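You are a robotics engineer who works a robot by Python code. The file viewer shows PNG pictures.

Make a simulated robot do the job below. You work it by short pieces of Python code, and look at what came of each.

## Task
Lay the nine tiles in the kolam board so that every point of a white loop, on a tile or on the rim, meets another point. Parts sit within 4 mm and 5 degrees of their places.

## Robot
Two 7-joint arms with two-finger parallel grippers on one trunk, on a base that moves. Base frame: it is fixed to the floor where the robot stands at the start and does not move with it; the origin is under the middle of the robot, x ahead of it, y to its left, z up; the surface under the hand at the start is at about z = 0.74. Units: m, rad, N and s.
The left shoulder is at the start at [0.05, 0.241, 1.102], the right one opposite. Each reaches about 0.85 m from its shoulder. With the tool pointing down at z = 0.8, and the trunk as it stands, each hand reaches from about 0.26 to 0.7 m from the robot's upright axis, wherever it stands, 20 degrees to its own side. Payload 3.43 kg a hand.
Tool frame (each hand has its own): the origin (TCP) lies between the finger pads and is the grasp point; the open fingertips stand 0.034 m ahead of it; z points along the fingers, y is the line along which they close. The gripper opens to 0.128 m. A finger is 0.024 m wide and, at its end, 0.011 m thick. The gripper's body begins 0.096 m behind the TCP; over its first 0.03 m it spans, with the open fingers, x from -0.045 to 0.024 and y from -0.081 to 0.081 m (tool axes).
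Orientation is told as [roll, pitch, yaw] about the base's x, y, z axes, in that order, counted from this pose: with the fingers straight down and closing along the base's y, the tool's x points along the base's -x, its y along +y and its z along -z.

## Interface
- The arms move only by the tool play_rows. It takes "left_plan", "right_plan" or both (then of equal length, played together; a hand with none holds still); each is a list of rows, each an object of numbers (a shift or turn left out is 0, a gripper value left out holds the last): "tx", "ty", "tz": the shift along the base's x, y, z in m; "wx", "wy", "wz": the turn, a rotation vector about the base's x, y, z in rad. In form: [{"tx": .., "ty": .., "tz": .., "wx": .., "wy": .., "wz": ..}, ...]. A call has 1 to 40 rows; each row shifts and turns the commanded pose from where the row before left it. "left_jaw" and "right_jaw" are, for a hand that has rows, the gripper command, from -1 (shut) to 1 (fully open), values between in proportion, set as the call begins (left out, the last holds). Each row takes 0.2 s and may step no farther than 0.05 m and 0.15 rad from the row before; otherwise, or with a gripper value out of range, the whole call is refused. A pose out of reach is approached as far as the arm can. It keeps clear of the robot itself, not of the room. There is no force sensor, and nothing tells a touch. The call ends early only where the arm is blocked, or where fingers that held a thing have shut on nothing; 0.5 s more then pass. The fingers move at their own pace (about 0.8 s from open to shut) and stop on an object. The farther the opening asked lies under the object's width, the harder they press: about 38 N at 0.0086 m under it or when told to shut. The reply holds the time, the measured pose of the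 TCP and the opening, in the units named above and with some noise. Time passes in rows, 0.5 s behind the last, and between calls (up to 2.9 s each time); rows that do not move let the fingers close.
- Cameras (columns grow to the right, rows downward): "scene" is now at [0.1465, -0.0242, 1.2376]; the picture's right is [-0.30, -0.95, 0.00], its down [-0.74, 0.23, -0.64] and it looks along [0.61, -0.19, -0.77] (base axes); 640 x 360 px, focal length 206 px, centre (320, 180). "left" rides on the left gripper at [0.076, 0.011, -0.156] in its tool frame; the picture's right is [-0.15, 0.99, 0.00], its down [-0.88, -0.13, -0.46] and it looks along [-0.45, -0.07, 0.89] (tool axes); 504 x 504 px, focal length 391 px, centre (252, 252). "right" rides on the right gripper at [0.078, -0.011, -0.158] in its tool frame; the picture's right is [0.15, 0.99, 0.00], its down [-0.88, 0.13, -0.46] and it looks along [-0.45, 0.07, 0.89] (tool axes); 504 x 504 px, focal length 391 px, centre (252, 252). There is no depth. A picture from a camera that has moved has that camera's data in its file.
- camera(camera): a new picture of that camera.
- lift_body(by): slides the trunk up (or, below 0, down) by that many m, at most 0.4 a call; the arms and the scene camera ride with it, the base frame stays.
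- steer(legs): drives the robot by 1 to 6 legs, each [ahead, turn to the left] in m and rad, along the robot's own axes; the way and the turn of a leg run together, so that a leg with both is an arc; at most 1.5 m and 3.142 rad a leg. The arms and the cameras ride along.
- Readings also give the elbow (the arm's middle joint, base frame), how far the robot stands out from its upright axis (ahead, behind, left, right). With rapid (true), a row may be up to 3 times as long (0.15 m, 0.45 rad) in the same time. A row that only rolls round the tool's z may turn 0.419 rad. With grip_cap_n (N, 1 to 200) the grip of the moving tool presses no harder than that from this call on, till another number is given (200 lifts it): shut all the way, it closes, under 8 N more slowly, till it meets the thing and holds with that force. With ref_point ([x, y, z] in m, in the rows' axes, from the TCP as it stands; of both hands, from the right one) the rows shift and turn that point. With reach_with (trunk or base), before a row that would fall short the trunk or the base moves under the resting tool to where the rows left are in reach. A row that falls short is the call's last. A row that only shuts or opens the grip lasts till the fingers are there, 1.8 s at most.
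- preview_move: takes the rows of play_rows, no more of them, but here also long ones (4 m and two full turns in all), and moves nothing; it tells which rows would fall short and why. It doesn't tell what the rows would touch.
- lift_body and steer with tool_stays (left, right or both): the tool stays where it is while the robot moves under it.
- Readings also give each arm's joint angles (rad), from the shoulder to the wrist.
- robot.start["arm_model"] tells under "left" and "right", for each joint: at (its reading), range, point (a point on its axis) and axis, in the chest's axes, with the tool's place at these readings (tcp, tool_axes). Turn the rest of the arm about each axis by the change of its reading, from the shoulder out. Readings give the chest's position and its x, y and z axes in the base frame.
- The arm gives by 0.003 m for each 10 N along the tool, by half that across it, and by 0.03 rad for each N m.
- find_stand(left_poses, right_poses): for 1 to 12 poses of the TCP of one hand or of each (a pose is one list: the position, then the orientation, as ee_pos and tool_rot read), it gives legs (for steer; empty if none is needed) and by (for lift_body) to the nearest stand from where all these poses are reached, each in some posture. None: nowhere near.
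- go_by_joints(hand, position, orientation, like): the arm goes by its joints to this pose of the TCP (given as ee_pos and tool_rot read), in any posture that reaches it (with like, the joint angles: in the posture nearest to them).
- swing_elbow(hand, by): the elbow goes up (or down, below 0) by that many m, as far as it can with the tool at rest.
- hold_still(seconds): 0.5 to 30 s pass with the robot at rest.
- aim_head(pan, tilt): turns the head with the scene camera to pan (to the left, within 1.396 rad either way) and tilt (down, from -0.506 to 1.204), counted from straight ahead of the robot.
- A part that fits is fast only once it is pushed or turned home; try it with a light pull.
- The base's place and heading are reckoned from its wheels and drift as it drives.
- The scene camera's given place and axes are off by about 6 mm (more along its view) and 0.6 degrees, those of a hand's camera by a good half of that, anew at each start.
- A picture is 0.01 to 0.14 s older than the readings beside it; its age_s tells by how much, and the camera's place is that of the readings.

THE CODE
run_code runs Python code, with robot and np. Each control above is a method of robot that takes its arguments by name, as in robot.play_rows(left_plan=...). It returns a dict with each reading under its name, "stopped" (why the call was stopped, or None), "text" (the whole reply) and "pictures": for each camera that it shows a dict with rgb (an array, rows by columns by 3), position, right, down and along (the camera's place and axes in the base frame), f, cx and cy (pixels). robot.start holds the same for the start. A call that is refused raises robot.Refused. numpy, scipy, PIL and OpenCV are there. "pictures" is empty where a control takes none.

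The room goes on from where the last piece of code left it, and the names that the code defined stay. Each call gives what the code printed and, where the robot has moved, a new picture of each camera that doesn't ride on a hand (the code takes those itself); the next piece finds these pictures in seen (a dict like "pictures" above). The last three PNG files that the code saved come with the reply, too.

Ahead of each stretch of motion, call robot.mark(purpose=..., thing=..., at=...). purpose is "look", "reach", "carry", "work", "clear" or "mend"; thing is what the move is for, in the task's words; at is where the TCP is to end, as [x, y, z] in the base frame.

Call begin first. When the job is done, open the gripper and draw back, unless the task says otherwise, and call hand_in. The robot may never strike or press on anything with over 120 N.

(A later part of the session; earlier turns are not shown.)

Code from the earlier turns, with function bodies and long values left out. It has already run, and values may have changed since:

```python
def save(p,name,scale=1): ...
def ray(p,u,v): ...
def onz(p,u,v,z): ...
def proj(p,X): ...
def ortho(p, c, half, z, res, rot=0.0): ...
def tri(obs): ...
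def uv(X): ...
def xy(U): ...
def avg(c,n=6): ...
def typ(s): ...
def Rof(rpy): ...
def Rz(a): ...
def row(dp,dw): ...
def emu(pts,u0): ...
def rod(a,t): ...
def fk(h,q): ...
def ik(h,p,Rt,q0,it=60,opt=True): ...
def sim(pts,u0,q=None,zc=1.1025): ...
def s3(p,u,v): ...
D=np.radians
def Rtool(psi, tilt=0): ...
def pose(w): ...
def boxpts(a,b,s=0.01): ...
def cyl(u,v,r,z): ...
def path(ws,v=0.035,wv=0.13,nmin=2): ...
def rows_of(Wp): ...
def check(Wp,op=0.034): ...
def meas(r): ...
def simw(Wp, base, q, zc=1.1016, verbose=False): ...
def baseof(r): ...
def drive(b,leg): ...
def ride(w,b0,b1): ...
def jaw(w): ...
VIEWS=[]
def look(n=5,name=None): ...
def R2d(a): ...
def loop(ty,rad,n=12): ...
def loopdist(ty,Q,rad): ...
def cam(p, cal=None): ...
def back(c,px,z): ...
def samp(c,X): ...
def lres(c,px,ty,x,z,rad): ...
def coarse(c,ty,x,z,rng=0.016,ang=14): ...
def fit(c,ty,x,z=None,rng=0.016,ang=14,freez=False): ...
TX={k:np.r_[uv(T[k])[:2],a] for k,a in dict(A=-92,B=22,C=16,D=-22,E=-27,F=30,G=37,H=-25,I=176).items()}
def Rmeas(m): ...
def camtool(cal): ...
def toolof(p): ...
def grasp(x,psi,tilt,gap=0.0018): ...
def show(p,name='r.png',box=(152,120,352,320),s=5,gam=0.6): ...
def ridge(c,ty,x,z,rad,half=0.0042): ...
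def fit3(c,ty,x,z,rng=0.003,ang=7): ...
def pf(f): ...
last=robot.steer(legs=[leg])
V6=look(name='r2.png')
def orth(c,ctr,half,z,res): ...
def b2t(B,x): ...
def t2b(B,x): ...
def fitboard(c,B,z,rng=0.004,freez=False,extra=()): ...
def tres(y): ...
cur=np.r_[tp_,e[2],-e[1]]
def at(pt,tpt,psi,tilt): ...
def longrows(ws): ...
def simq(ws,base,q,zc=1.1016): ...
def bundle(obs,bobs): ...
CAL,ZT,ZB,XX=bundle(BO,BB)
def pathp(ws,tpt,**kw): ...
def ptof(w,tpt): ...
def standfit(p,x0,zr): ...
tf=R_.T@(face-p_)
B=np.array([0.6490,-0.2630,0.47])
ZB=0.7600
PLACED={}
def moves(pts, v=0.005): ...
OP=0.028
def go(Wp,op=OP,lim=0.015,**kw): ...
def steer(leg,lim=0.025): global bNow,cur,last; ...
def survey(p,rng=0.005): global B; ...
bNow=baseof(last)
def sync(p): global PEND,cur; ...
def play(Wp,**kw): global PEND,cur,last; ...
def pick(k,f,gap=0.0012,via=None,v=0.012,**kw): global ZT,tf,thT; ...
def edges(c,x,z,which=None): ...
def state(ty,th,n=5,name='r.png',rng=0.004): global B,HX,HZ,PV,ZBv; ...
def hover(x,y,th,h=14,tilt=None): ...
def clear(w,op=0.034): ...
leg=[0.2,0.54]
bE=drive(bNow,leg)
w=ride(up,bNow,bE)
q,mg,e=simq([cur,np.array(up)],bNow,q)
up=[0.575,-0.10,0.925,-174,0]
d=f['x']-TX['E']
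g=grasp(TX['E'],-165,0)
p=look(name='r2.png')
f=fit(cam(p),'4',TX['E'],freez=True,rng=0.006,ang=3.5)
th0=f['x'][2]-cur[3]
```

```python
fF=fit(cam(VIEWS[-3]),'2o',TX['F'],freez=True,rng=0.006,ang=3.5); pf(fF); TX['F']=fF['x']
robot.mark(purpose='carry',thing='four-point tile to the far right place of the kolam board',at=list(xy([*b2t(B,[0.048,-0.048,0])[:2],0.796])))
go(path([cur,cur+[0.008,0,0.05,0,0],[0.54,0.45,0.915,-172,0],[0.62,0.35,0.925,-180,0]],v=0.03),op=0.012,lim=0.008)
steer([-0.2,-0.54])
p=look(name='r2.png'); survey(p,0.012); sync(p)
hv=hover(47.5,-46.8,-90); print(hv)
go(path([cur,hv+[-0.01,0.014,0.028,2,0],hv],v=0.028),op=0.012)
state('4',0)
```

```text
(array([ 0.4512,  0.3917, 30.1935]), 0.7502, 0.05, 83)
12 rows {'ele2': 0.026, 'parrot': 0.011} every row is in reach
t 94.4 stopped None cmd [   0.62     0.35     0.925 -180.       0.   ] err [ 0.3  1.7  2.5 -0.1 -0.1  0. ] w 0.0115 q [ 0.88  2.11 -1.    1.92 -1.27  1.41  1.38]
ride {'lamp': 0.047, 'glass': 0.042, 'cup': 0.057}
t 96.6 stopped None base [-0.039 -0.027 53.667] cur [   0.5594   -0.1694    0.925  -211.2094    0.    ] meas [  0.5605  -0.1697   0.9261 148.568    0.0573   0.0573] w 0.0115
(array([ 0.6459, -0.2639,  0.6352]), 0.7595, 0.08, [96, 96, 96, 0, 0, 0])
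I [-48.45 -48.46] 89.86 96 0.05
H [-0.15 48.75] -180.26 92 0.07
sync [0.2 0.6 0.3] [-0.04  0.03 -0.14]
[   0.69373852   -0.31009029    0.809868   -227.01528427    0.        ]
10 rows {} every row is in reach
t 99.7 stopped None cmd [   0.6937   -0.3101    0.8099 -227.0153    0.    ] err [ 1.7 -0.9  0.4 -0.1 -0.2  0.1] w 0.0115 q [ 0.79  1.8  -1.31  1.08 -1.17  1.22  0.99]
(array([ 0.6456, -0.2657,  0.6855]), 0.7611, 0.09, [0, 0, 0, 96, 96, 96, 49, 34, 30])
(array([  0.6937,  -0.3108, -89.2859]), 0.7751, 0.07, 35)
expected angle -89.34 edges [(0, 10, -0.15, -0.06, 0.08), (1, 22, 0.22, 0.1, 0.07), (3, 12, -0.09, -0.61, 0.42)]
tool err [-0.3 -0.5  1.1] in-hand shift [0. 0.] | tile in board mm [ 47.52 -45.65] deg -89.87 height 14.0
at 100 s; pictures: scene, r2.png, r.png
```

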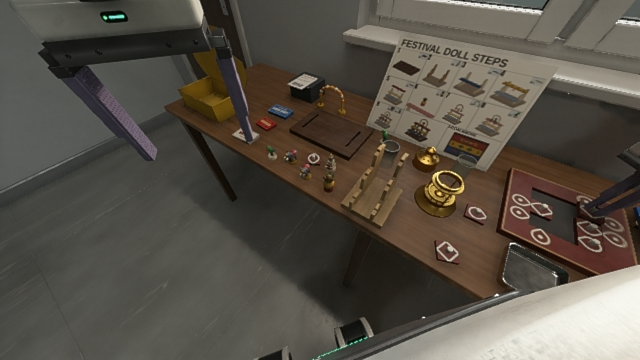

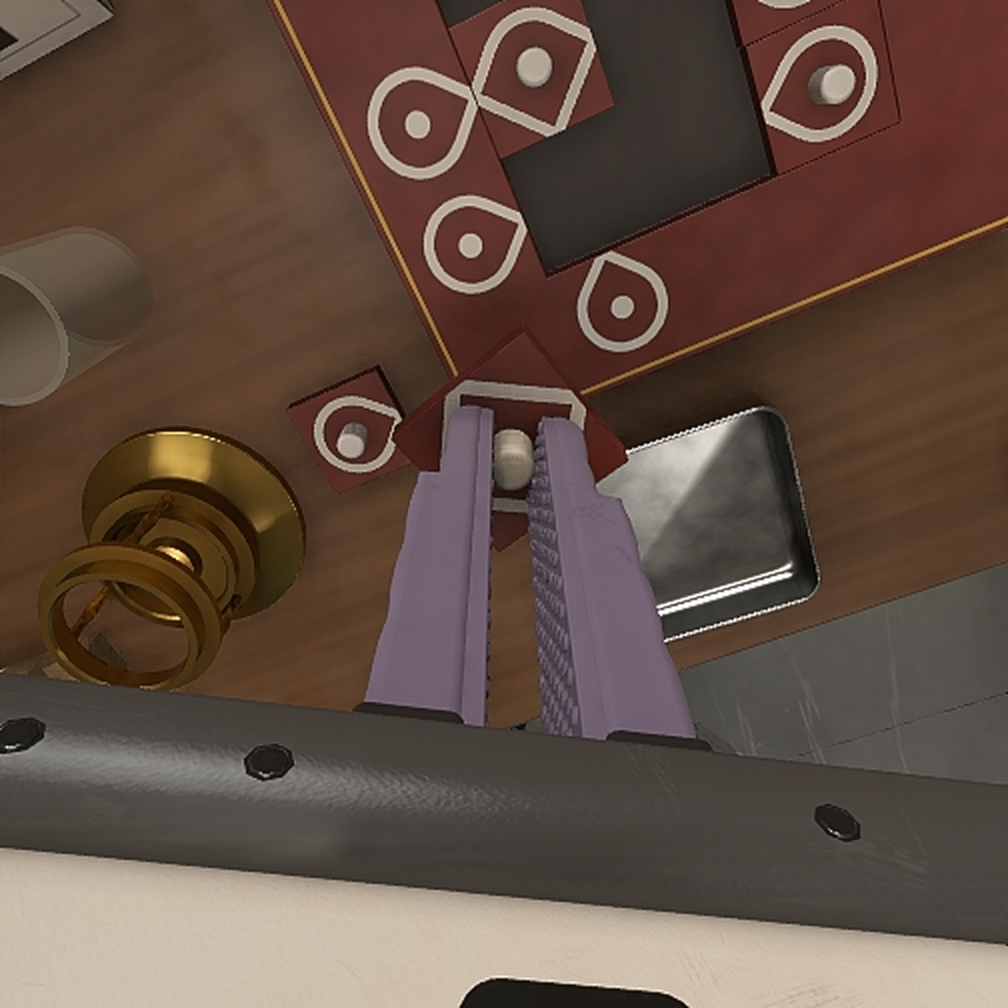

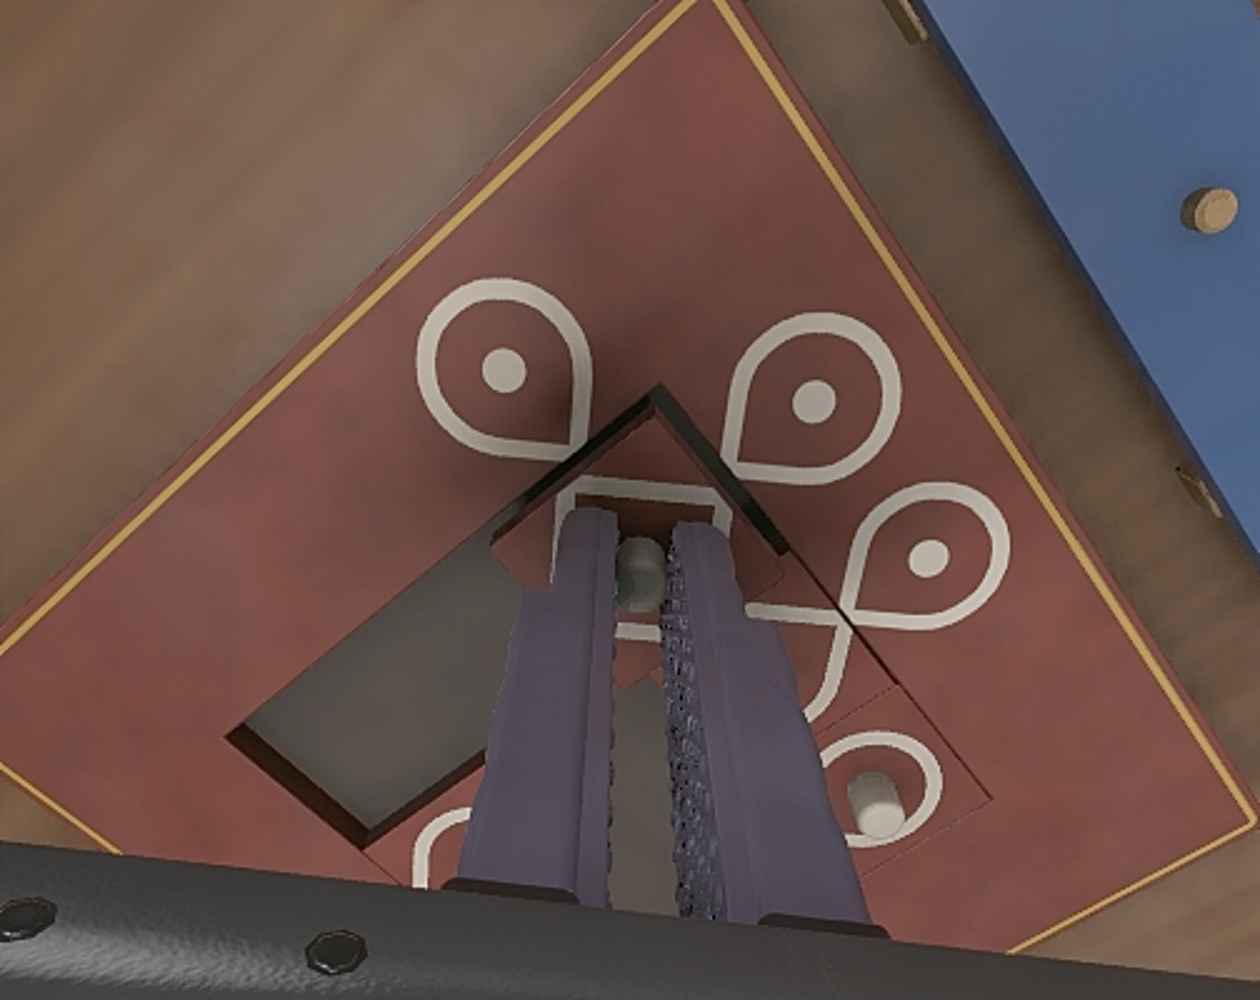

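```python
moves([(47.6,-47.1,-90,7),(48.0,-48.7,-90,-0.2)],v=0.004)
state('4',0)
```

```text
t 101.0 stopped None cmd [   0.6943   -0.3131    0.7956 -227.1439    0.    ] err [ 1.8  0.3  0.1  0.  -0.1  0.1] w 0.0115 q [ 0.78  1.78 -1.35  1.06 -1.14  1.18  0.97]
(array([ 0.6466, -0.2649,  0.6397]), 0.7597, 0.08, [0, 0, 0, 96, 96, 96, 45, 25, 17])
(array([  0.6951,  -0.313 , -89.3272]), 0.7599, 0.08, 35)
expected angle -89.4 edges [(0, 22, 0.44, 1.41, 0.4), (1, 21, 0.19, 0.01, 0.06), (2, 11, -0.36, 0.23, 0.1)]
tool err [0.6 0.2 0.2] in-hand shift [0. 0.] | tile in board mm [ 47.88 -48.64] deg -89.96 height 0.2
at 101 s; pictures: scene, r.png
```

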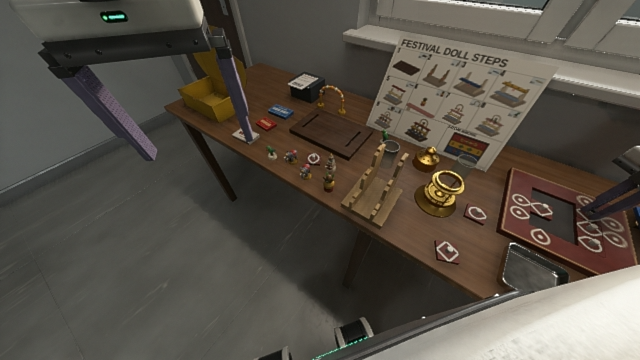

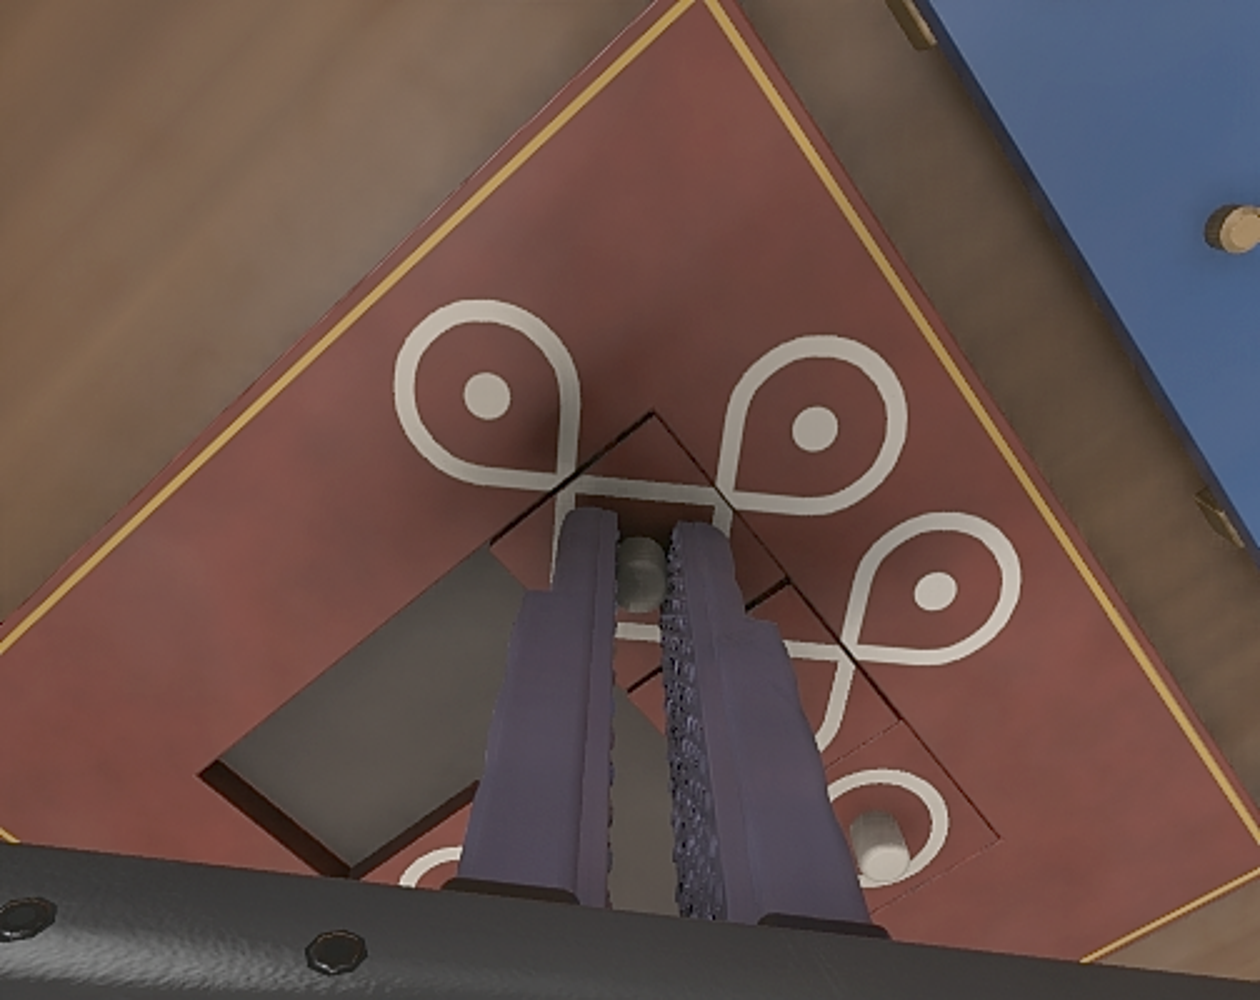

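```python
PLACED['E']=('4',HX.copy())
f=fit(cam(VIEWS[-3]),'1',TX['A'],freez=True,rng=0.012,ang=3.5); pf(f); d=f['x']-TX['A']; TX['A']=f['x']; TX['B']=TX['B']+d; print(d)
g=grasp(TX['A'],-215,0)
robot.mark(purpose='clear',thing='four-point tile',at=list(xy(cur[:3]+[0,0,0.03])))
play([cur,cur],right_jaw=jaw(OP))
robot.mark(purpose='reach',thing='one-point tile next to the lamp',at=list(xy(g[:3])))
go(path([cur,cur+[0,0.002,0.03,0,0],[0.61,-0.18,0.845,-220,0],g+[0,0,0.035,0,0]],v=0.03),lim=0.02)
p=look(name='r2.png'); f=fit(cam(p),'1',TX['A'],freez=True,rng=0.006,ang=3.5); pf(f); sync(p)
print(check([grasp(f['x'],cur[3],0)]))
th0=f['x'][2]-cur[3]
pick('A',f); print(th0)
```

```text
(array([  0.539 ,  -0.0835, -88.6253]), 0.7501, 0.08, 85)
[-0.00212737  0.00188441  0.76424408]
t 101.6 stopped None cmd [   0.6943   -0.3131    0.7956 -227.1439    0.    ] err [ 1.7  0.2  0.1  0.  -0.1  0.1] w 0.0275 q [ 0.78  1.78 -1.35  1.06 -1.14  1.18  0.97]
12 rows {'lamp': 0.022, 'glass': 0.049, 'tray': 0.045} every row is in reach
t 104.4 stopped None cmd [   0.539    -0.0835    0.8217 -215.        0.    ] err [ 0.1 -0.7 -0.5 -0.4 -0.3  0.1] w 0.0275 q [ 0.78  1.82 -1.07  2.02 -1.53  1.25  1.79]
(array([  0.5394,  -0.0846, -88.9369]), 0.7513, 0.05, 80)
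sync [-0.  -0.7  0.6] [-0.25 -0.27 -0.45]
{'lamp': np.float64(0.021), 'glass': np.float64(0.046), 'tray': np.float64(0.038)}
t 105.5 stopped None cmd [   0.5394   -0.0846    0.7865 -215.4508    0.    ] err [ 1.1  0.6  0.7  0.5  0.3 -0.3] w 0.0275 q [ 0.74  1.78 -1.13  1.98 -1.58  1.16  1.79]
(array([  0.539 ,  -0.0835, -88.6924]), 0.7515, 0.05, 54)
knob base in tool [ 0.5  1.1 35.8] gap 1.7 1.9
t 107.3 stopped None cmd [   0.5394   -0.0846    0.7865 -215.4508    0.    ] err [ 1.1  0.5  0.7  0.5  0.3 -0.2] w 0.0113 q [ 0.74  1.78 -1.13  1.98 -1.58  1.16  1.79]
(array([  0.5395,  -0.0826, -88.3745]), 0.7514, 0.06, 30)
tf [ 0.57180263 -0.06915309 35.7944462 ] 127.07635201648705
126.5138707158905
at 107 s; pictures: scene, r2.png, r.png
```

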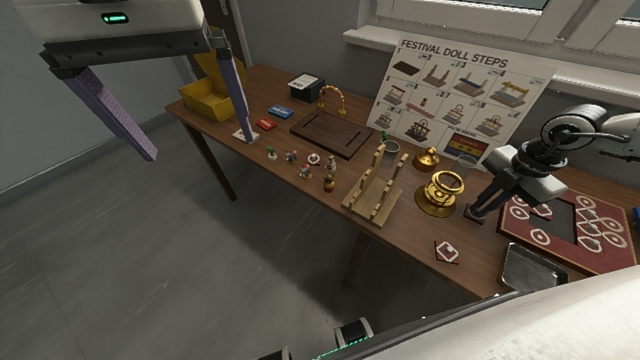

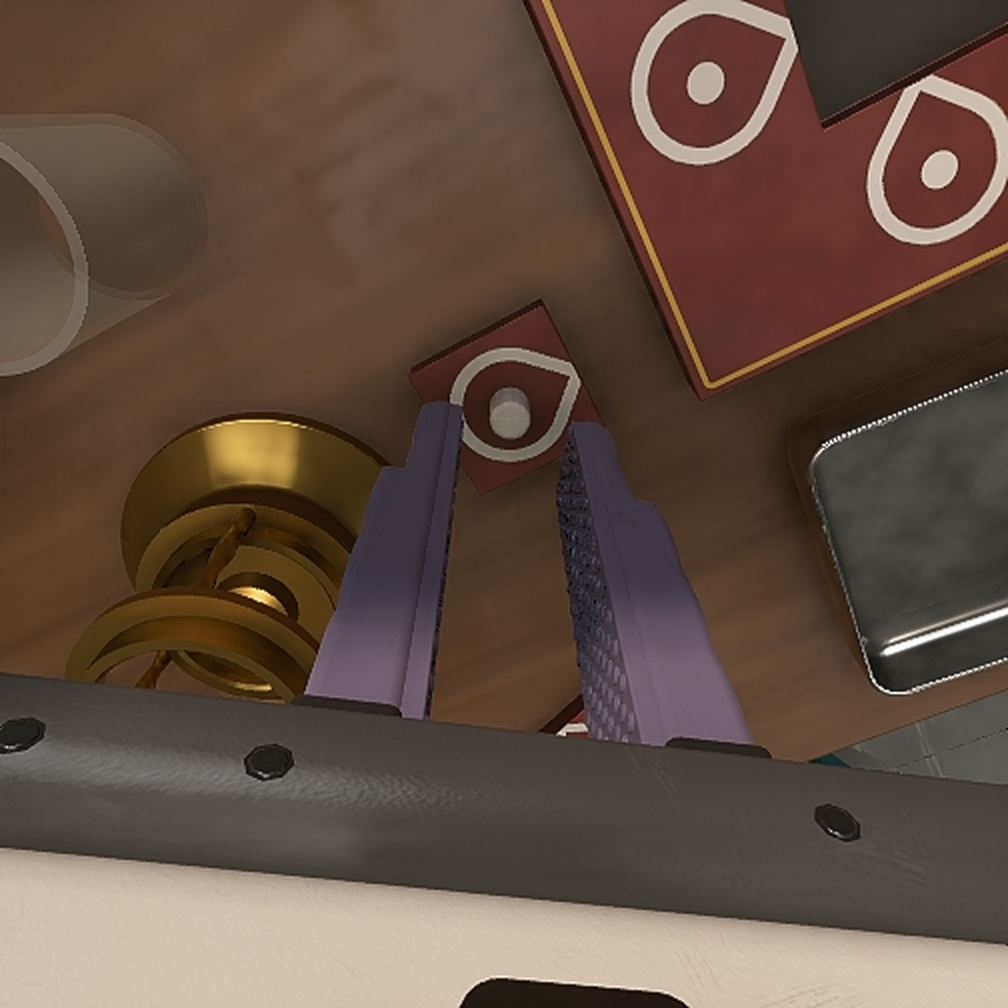

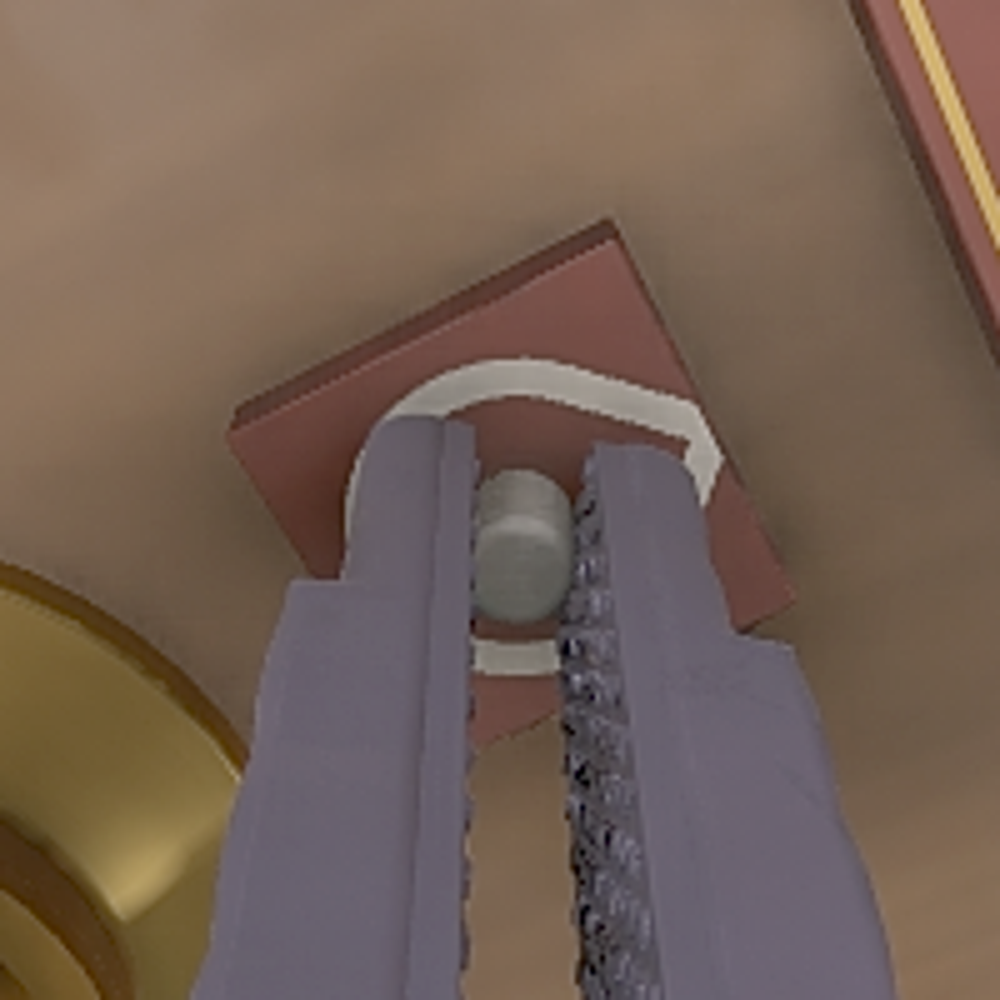

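```python
thT=126.5
hv=hover(47.9,46.5,-90); print(hv)
robot.mark(purpose='carry',thing='one-point tile to the far left place of the kolam board',at=list(xy(hv[:3]-[0,0,0.014])))
go(path([cur,cur+[0.004,-0.002,0.035,0,0],[0.62,-0.15,0.852,-215.7,0],hv+[-0.004,0.004,0.02,0,0],hv],v=0.025),op=0.012,lim=0.008)
state('1',0)
```

```text
[   0.69350884   -0.21763092    0.80979445 -215.86031106    0.        ]
12 rows {'lamp': 0.014, 'glass': 0.048, 'tray': 0.043} every row is in reach
t 110.2 stopped None cmd [   0.6935   -0.2176    0.8098 -215.8603    0.    ] err [0.6 0.3 0.4 0.4 0.3 0.1] w 0.0113 q [ 0.77  1.72 -1.13  1.23 -1.34  1.28  1.06]
(array([ 0.6461, -0.2647,  0.5934]), 0.7614, 0.08, [5, 15, 21, 46, 23, 85, 80, 81, 13, 96])
(array([  0.6937,  -0.2177, -88.7419]), 0.7751, 0.05, 31)
expected angle -88.86 edges [(0, 22, 0.35, 1.16, 0.34), (1, 24, 0.26, -0.59, 0.1), (3, 10, 0.23, -0.49, 0.48)]
tool err [-0.2  0.1  1.1] in-hand shift [0. 0.] | tile in board mm [48.1  46.48] deg -89.93 height 13.7
at 110 s; pictures: scene, r.png
```

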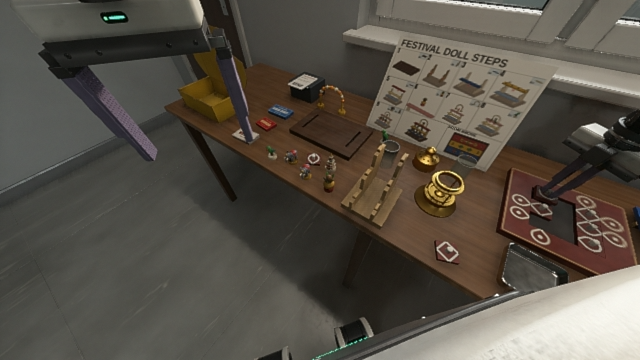

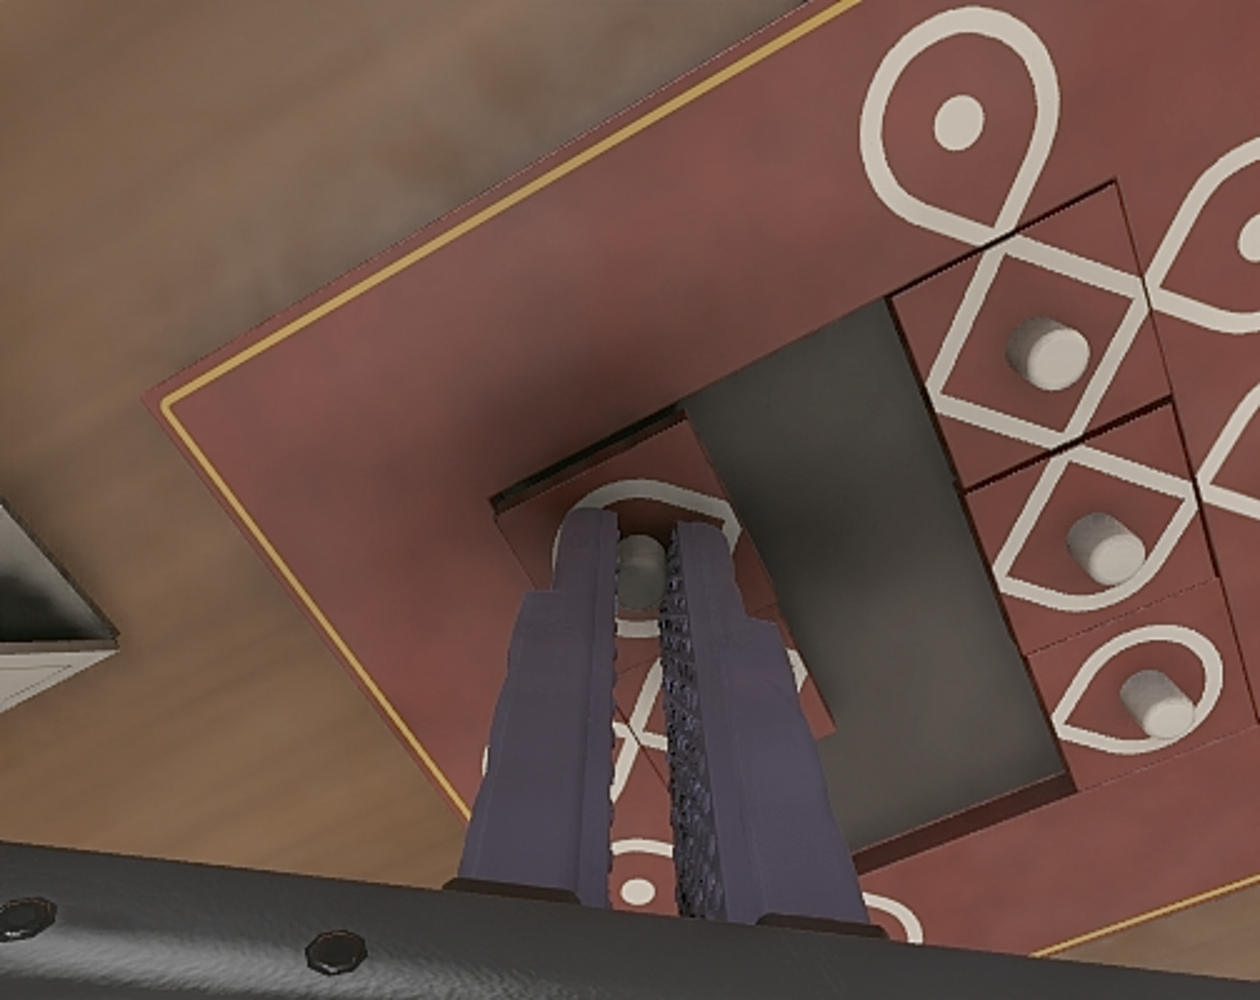

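```python
moves([(47.9,47.3,-90,7),(48.0,48.7,-90,-0.2)],v=0.004)
state('1',0)
```

```text
t 111.9 stopped None cmd [   0.6934   -0.2154    0.7959 -215.935     0.    ] err [0.6 0.8 1.  0.5 0.2 0.1] w 0.0113 q [ 0.75  1.7  -1.14  1.22 -1.34  1.25  1.06]
(array([ 0.6469, -0.2655,  0.5299]), 0.7604, 0.08, [15, 15, 0, 20, 0, 79, 63, 81, 7, 92])
(array([  0.695 ,  -0.2161, -89.1287]), 0.7603, 0.06, 32)
expected angle -89.0 edges [(0, 22, 0.27, 0.72, 0.3), (1, 23, 0.47, -0.67, 0.43), (3, 10, 0.61, 1.64, 0.62)]
tool err [ 1.2 -0.4  0.2] in-hand shift [0. 0.] | tile in board mm [48.59 48.99] deg -89.66 height -0.1
at 112 s; pictures: scene, r.png
```

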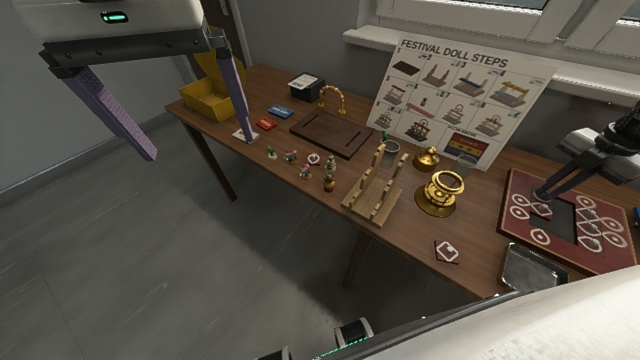

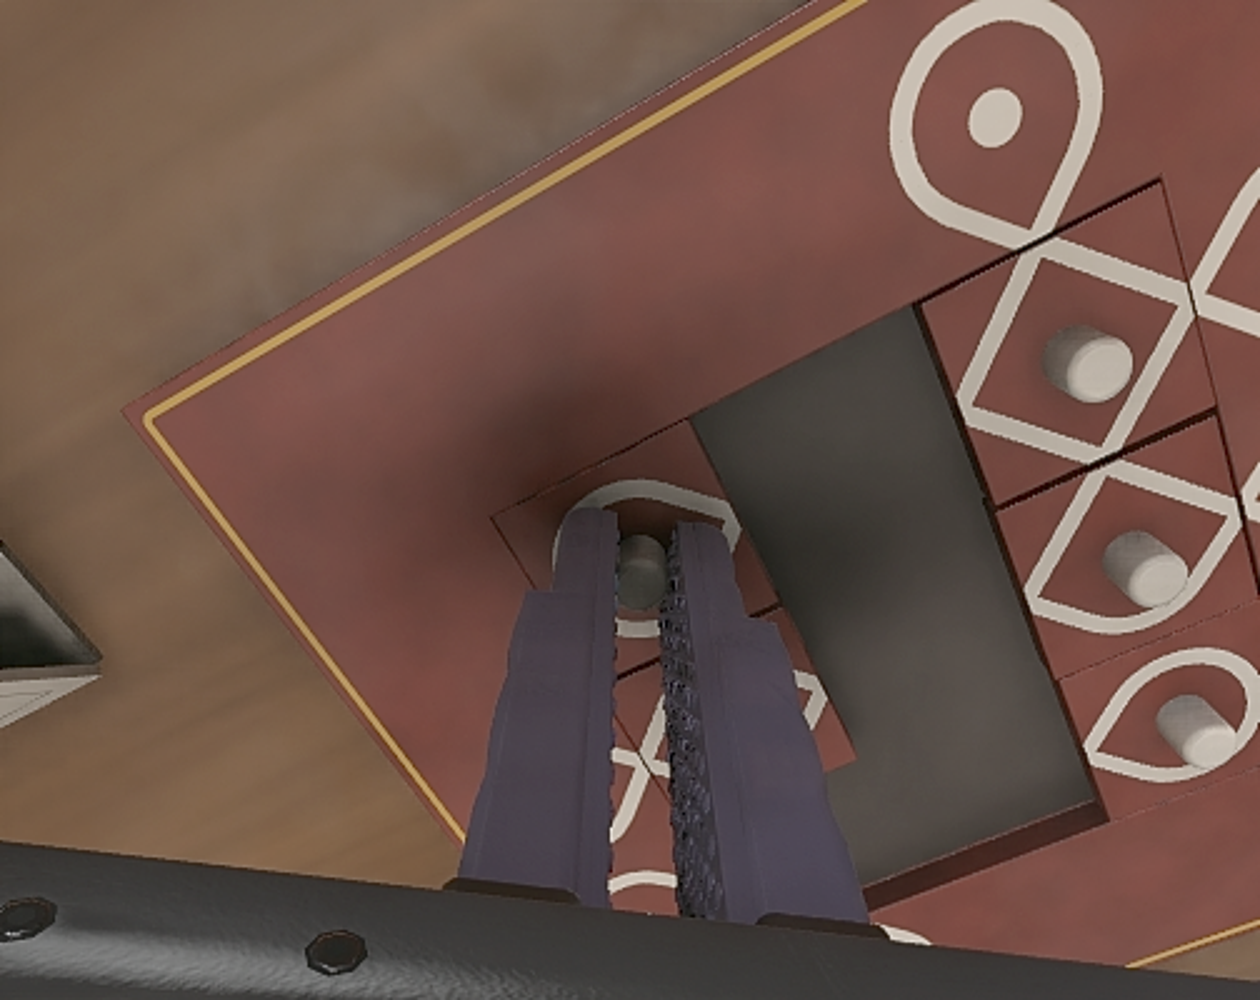

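```python
PLACED['A']=('1',np.r_[HX[:2],-90])
g=grasp(TX['F'],-203,0)
Wp=path([cur,cur+[-0.002,0.002,0.03,0,0],[0.62,-0.07,0.925,-212,0],[0.585,0.20,0.93,-207,0],g+[0.02,-0.012,0.11,0,0],g+[0,0,0.06,0,0]],v=0.038)
Wall=list(Wp)+[g+[0,0,0.03,0,0],g]
print(robot.preview_move(right_plan=rows_of(Wall))['text'],check([g]))
q=np.array(last['right_joint angles']); Rb=Rz(D(bNow[2])); els=[]
for w in Wall:
    q,e,mg,el=ik('right',Rb.T@(w[:3]-[bNow[0],bNow[1],1.1016]),Rb.T@Rtool(w[3],w[4]),q,20); els.append(el[2]+1.1016)
print(q.round(2),np.round(els,2)); assert min(els)>1.02 and 'every row' in robot.preview_move(right_plan=rows_of(Wall))['text']
robot.mark(purpose='clear',thing='one-point tile',at=list(xy(cur[:3]+[0,0,0.03])))
play([cur,cur],right_jaw=jaw(0.026))
robot.mark(purpose='reach',thing='two-point tile among the dolls',at=list(xy(g[:3])))
go(Wp,lim=0.02); print(last['right_elbow'])
p=look(name='r2.png'); f=fit(cam(p),'2o',TX['F'],freez=True,rng=0.012,ang=3.5); pf(f); sync(p)
```

```text
every row is in reach {'tower': np.float64(0.023), 'ele1': np.float64(0.017), 'ele2': np.float64(0.02)}
[ 1.49  0.16 -1.73  0.65 -1.49  1.4   1.83] [1.13 1.13 1.14 1.15 1.15 1.14 1.13 1.11 1.08 1.07 1.08 1.08 1.09 1.1  1.11 1.12 1.13 1.13 1.13 1.13 1.13 1.11 1.1  1.09 1.07]
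t 113.3 stopped None cmd [   0.6934   -0.2154    0.7959 -215.935     0.    ] err [ 1.   1.4 -2.2  0.5  0.2  0.1] w 0.0262 q [ 0.75  1.7  -1.14  1.22 -1.34  1.24  1.06]
22 rows {'frames': 0.045, 'tower': 0.026, 'ele1': 0.025, 'ele2': 0.025, 'glass': 0.055} every row is in reach
t 118.1 stopped None cmd [   0.4512    0.3917    0.8471 -203.        0.    ] err [ 0.2  0.6 -1.   0.4  0.3  0.1] w 0.0262 q [ 1.42  0.17 -1.24  0.7  -1.89  1.65  1.83]
[0.4035, -0.0307, 1.0646]
(array([ 0.4485,  0.3896, 30.2253]), 0.7517, 0.06, 93)
sync [ 0.  -0.  -0.5] [0.1  0.19 0.49]
at 118 s; pictures: scene, r2.png
```

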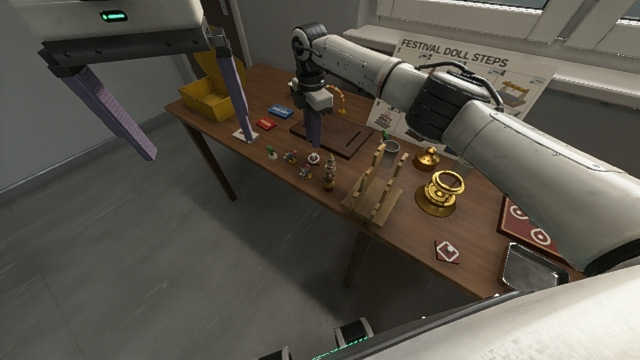

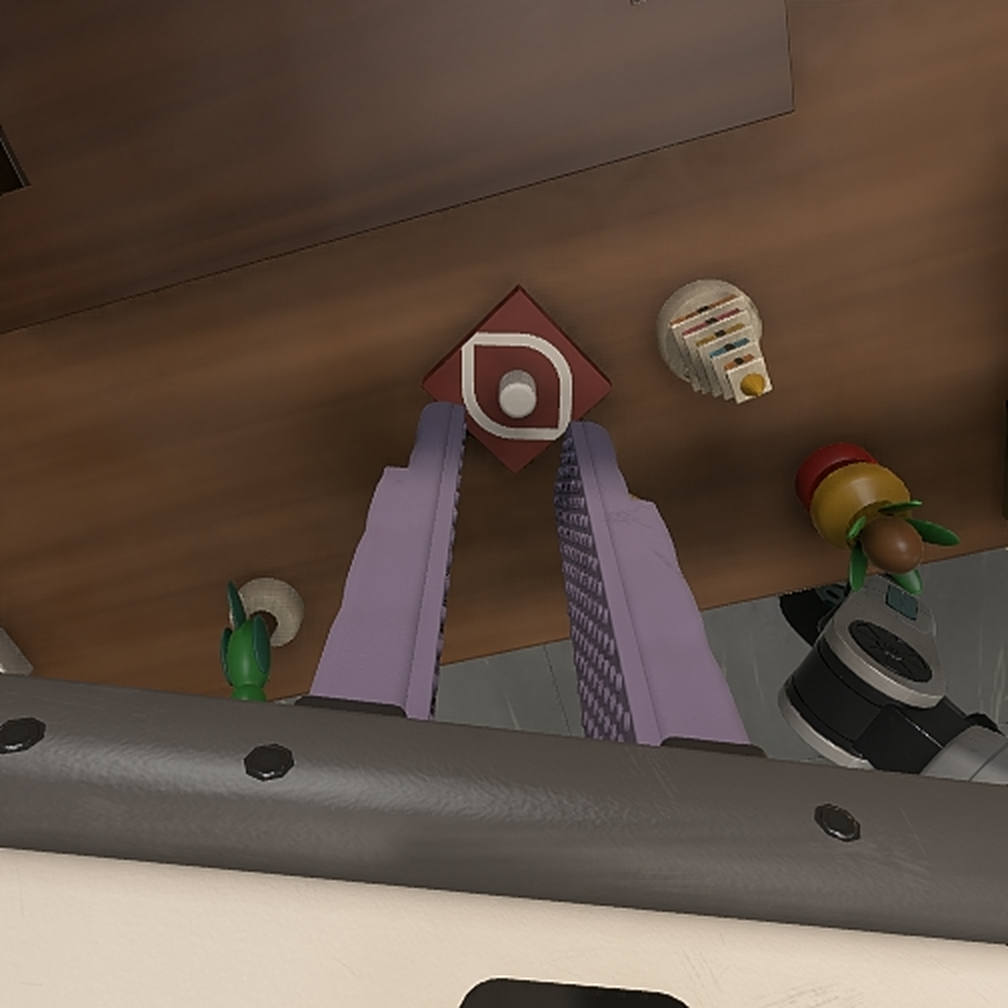

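```python
th0=f['x'][2]-cur[3]
pick('F',f,v=0.015); print(th0,last['right_elbow'])
```

```text
t 119.7 stopped None cmd [   0.4485    0.3896    0.7867 -202.5109    0.    ] err [ 0.   0.6 -1.2 -0.   0.3 -0.1] w 0.0262 q [ 1.33  0.16 -1.27  0.68 -1.92  1.55  1.82]
(array([ 0.4479,  0.3908, 29.9253]), 0.7506, 0.05, 52)
knob base in tool [-0.3  0.2 35.2] gap 1.2 0.3
t 121.3 stopped None cmd [   0.4485    0.3896    0.7867 -202.5109    0.    ] err [ 0.5  0.6 -1.3 -0.   0.3  0.1] w 0.0115 q [ 1.34  0.16 -1.27  0.67 -1.92  1.55  1.82]
(array([ 0.4483,  0.3913, 30.3941]), 0.7512, 0.05, 23)
tf [-0.54413604 -0.19512719 34.48057791] 232.90501547656086
232.7362140662267 [0.3996, -0.0312, 1.0373]
at 121 s; pictures: scene, r.png
```

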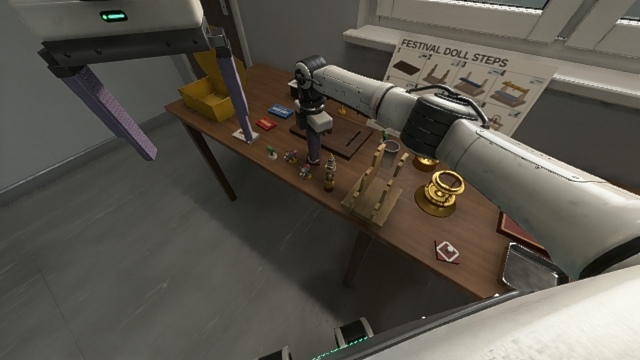

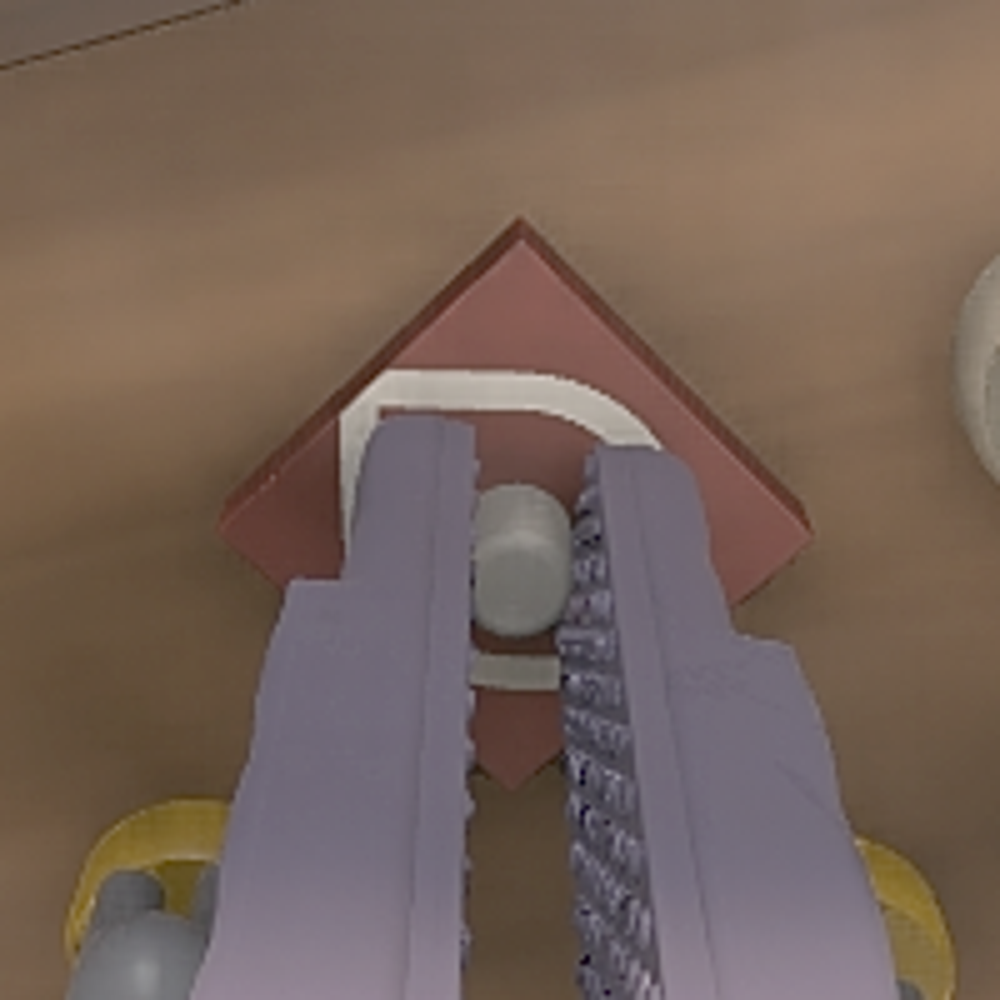

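```python
def setz(z):
    global tf
    c0=camtool(CAL)['position']; tf=c0+(tf-c0)*(z-c0[2])/(tf[2]-c0[2])
setz(0.0352); thT=232.75
hv=hover(46.3,0.15,90); print(hv)
robot.mark(purpose='carry',thing='two-point tile to the far middle place of the kolam board',at=list(xy(hv[:3]-[0,0,0.014])))
go(path([cur,cur+[0.006,0,0.06,0,0],[0.49,0.365,0.915,-200,0],[0.595,0.19,0.93,-186,0],[0.64,-0.07,0.925,-162,0],hv+[-0.005,0.006,0.028,-0.5,0],hv],v=0.036),op=0.012,lim=0.0)
state('2o',0)
```

```text
[   0.6939495    -0.26452349    0.8092     -142.22009612    0.        ]
26 rows {'frames': 0.039, 'tower': 0.021, 'ele1': 0.003, 'ele2': 0.0, 'lamp': 0.053, 'glass': 0.042} every row is in reach
t 127.2 stopped None cmd [   0.6939   -0.2645    0.8092 -142.2201    0.    ] err [ 2.4 -0.  -2.  -0.3  0.3  0.1] w 0.0115 q [ 1.11  1.75 -1.45  1.17 -1.36  1.3  -0.33]
(array([ 0.6466, -0.2637,  0.5518]), 0.7611, 0.1, [96, 63, 96, 67, 0, 96, 10, 18, 96, 36, 96])
(array([ 0.6944, -0.2652, 88.7651]), 0.7741, 0.05, 25)
expected angle 90.19 edges [(0, 22, 0.22, 1.46, 0.08), (1, 10, 0.06, 0.48, 0.5), (2, 11, -0.07, 1.95, 0.25), (3, 24, 0.12, 1.4, 0.06)]
tool err [1.1 0.  0. ] in-hand shift [ 0.2 -0.2] | tile in board mm [47.79 -1.93] deg 89.64 height 13.0
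at 127 s; pictures: scene, r.png
```

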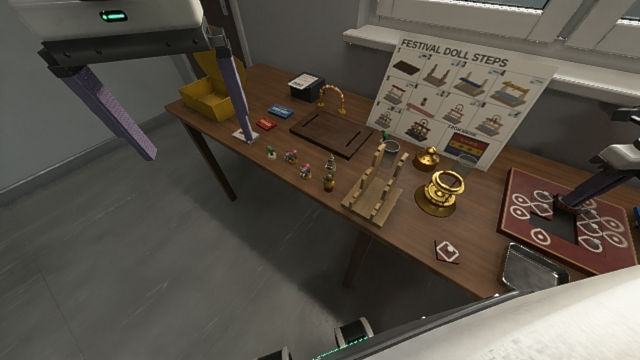

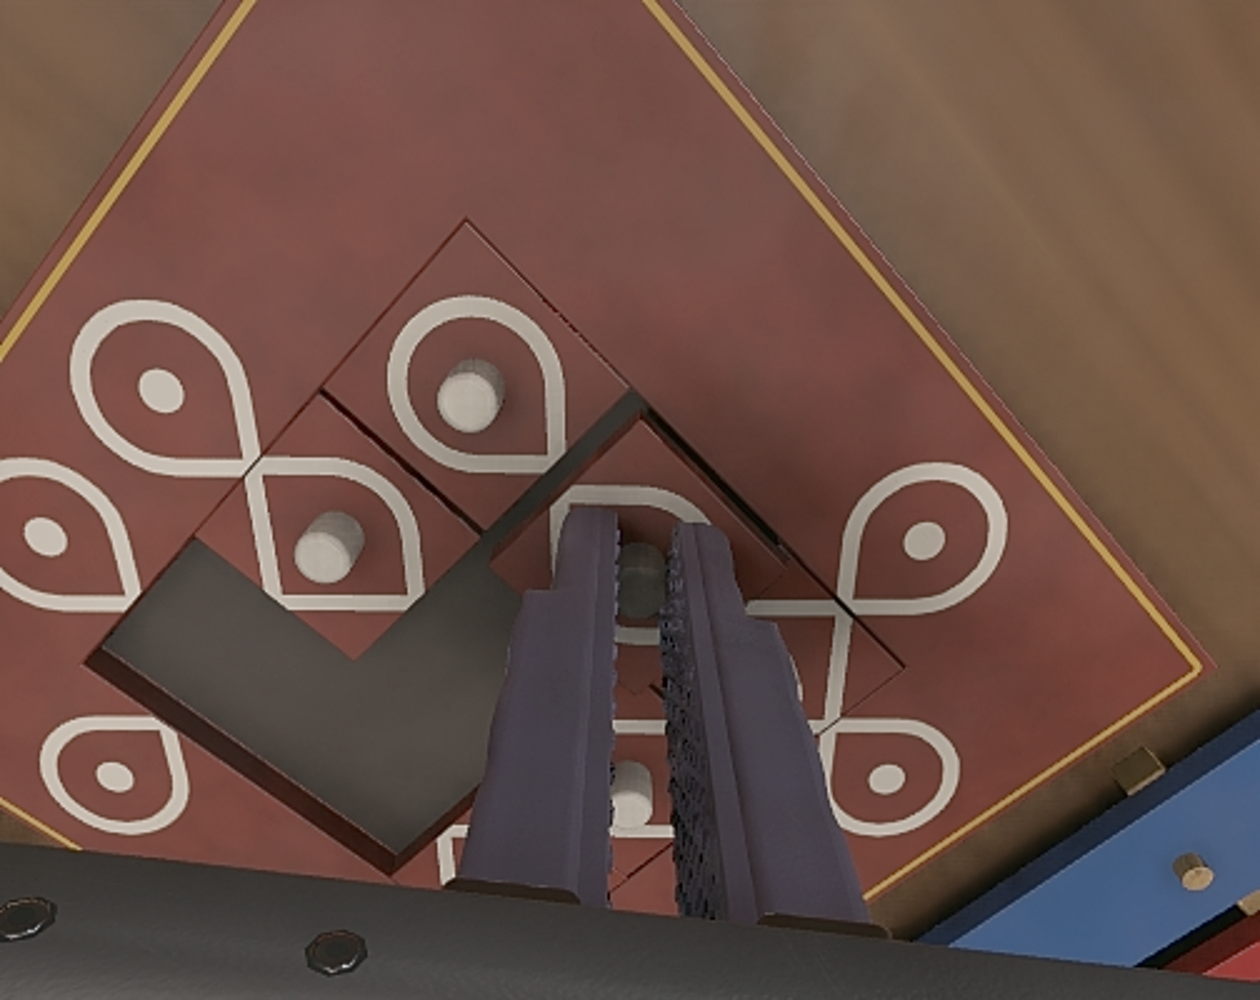

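```python
survey(PV)
moves([(47.3,0.1,90,10.5),(47.5,0.15,90,6),(48.7,0.15,90,-0.2)],v=0.004)
state('2o',0)
```

```text
(array([ 0.6465, -0.2637,  0.5546]), 0.7611, 0.1, [96, 63, 96, 67, 0, 96])
I [-48.24 -48.46] 90.93 10 0.06
G [  3.45 -52.4 ] -0.64 18 0.04
H [-0.1  48.74] -180.13 96 0.05
E [ 48.01 -48.61] -89.87 36 0.03
A [48.76 48.82] -89.75 96 0.05
t 128.6 stopped None cmd [   0.6948   -0.2624    0.796  -141.8595    0.    ] err [ 1.2  1.9  0.9 -0.1  0.3  0.2] w 0.0115 q [ 1.1   1.74 -1.47  1.16 -1.35  1.27 -0.33]
(array([ 0.646 , -0.2654,  0.6618]), 0.7608, 0.08, [96, 56, 72, 68, 0, 96, 0, 17, 96, 35, 96])
(array([ 0.6942, -0.2635, 89.4077]), 0.7616, 0.05, 25)
expected angle 90.8 edges [(0, 22, 0.63, 0.67, 0.34), (1, 10, -0.15, 1.43, 0.49), (2, 13, -0.17, 1.29, 0.21), (3, 24, 0.15, 1.4, 0.05)]
tool err [ 0.1 -0.4  0.8] in-hand shift [ 0.2 -0.1] | tile in board mm [48.31  1.32] deg 90.15 height 0.8
at 129 s; pictures: scene, r.png
```

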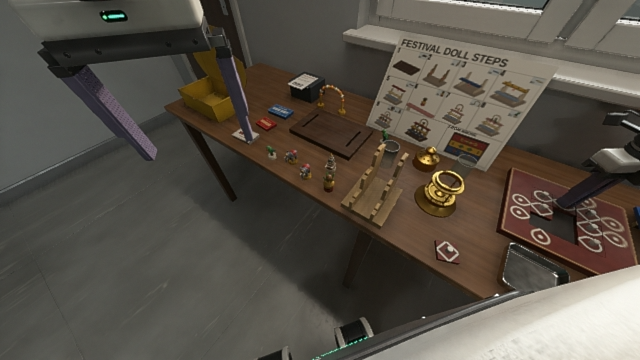

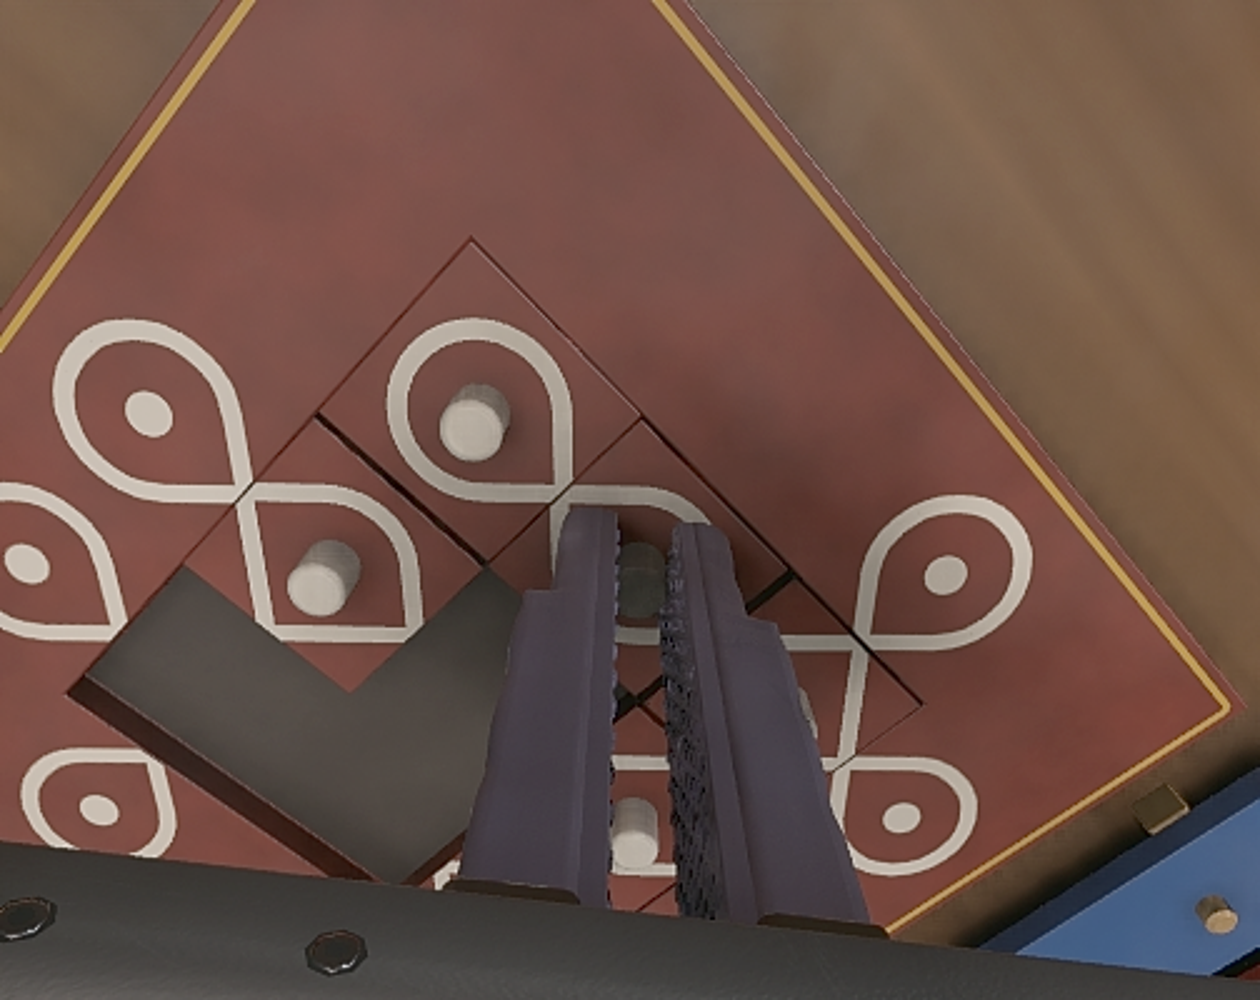

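```python
PLACED['F']=('2o',HX.copy())
B6=np.array([0.6487,-0.2636,0.3562])
for k in 'CD':
    f=fit(cam(V6),'2o',TX[k],freez=True,rng=0.004); b6=fitboard(cam(V6),B6,ZB,0.004,True)['x']; TX[k]=b2t(B,t2b(b6,f['x']))
print({k:TX[k].round(4) for k in 'BCD'})
for k,psi in (('B',-140),('D',-160),('C',-200)):
    g=grasp(TX[k],psi,0); ws=[cur,cur+[0,0,0.05,0,0],g+[0,0,0.07,0,0],g]
    print(k,robot.preview_move(right_plan=longrows(ws))['text'])
    for dh in (0,-15,-25):
        q,mg,e=simq(ws,bNow+[0,0,dh],np.array(last['right_joint angles'])); print('  ',dh,q.round(2),round(mg,2),round(e,4))
```

```text
{'B': array([ 0.3885, -0.049 , 23.4312]), 'C': array([ 0.4828, -0.4577, 20.064 ]), 'D': array([  0.4019,  -0.3965, -18.6511])}
B right hand would fall short: row 2 (row 2: joint 4 at its end (1 is at the shoulder); short by 0.008 m and 0.0 rad; another posture of the arm reaches the last pose; with reach_with the robot looks for a place from which the rows are in reach)
   0 [ 0.97  1.73 -1.38  2.49 -1.85  1.25  1.05] 0.0 0.012
   -15 [ 1.05  1.26 -1.31  2.31 -1.84  1.5   1.01] 0.17 0.0
   -25 [ 1.16  0.99 -1.38  2.15 -1.84  1.56  0.95] 0.3 0.0
D every row is in reach
   0 [ 0.77  2.54 -1.98  2.04 -1.12  0.56 -0.32] 0.0 0.0968
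   -15 [ 1.1   2.31 -1.71  2.1  -1.53  0.99  0.08] 0.14 0.0
   -25 [ 1.01  2.04 -1.5   2.08 -1.56  1.06  0.19] 0.37 0.0
C every row is in reach
   0 [ 1.14  2.44 -1.91  1.62 -1.2   0.96  0.29] 0.02 0.0
   -15 [ 1.06  2.12 -1.65  1.68 -1.33  1.04  0.5 ] 0.35 0.0
   -25 [ 0.97  1.88 -1.42  1.65 -1.42  1.14  0.6 ] 0.37 0.0
at 129 s; pictures: scene
```

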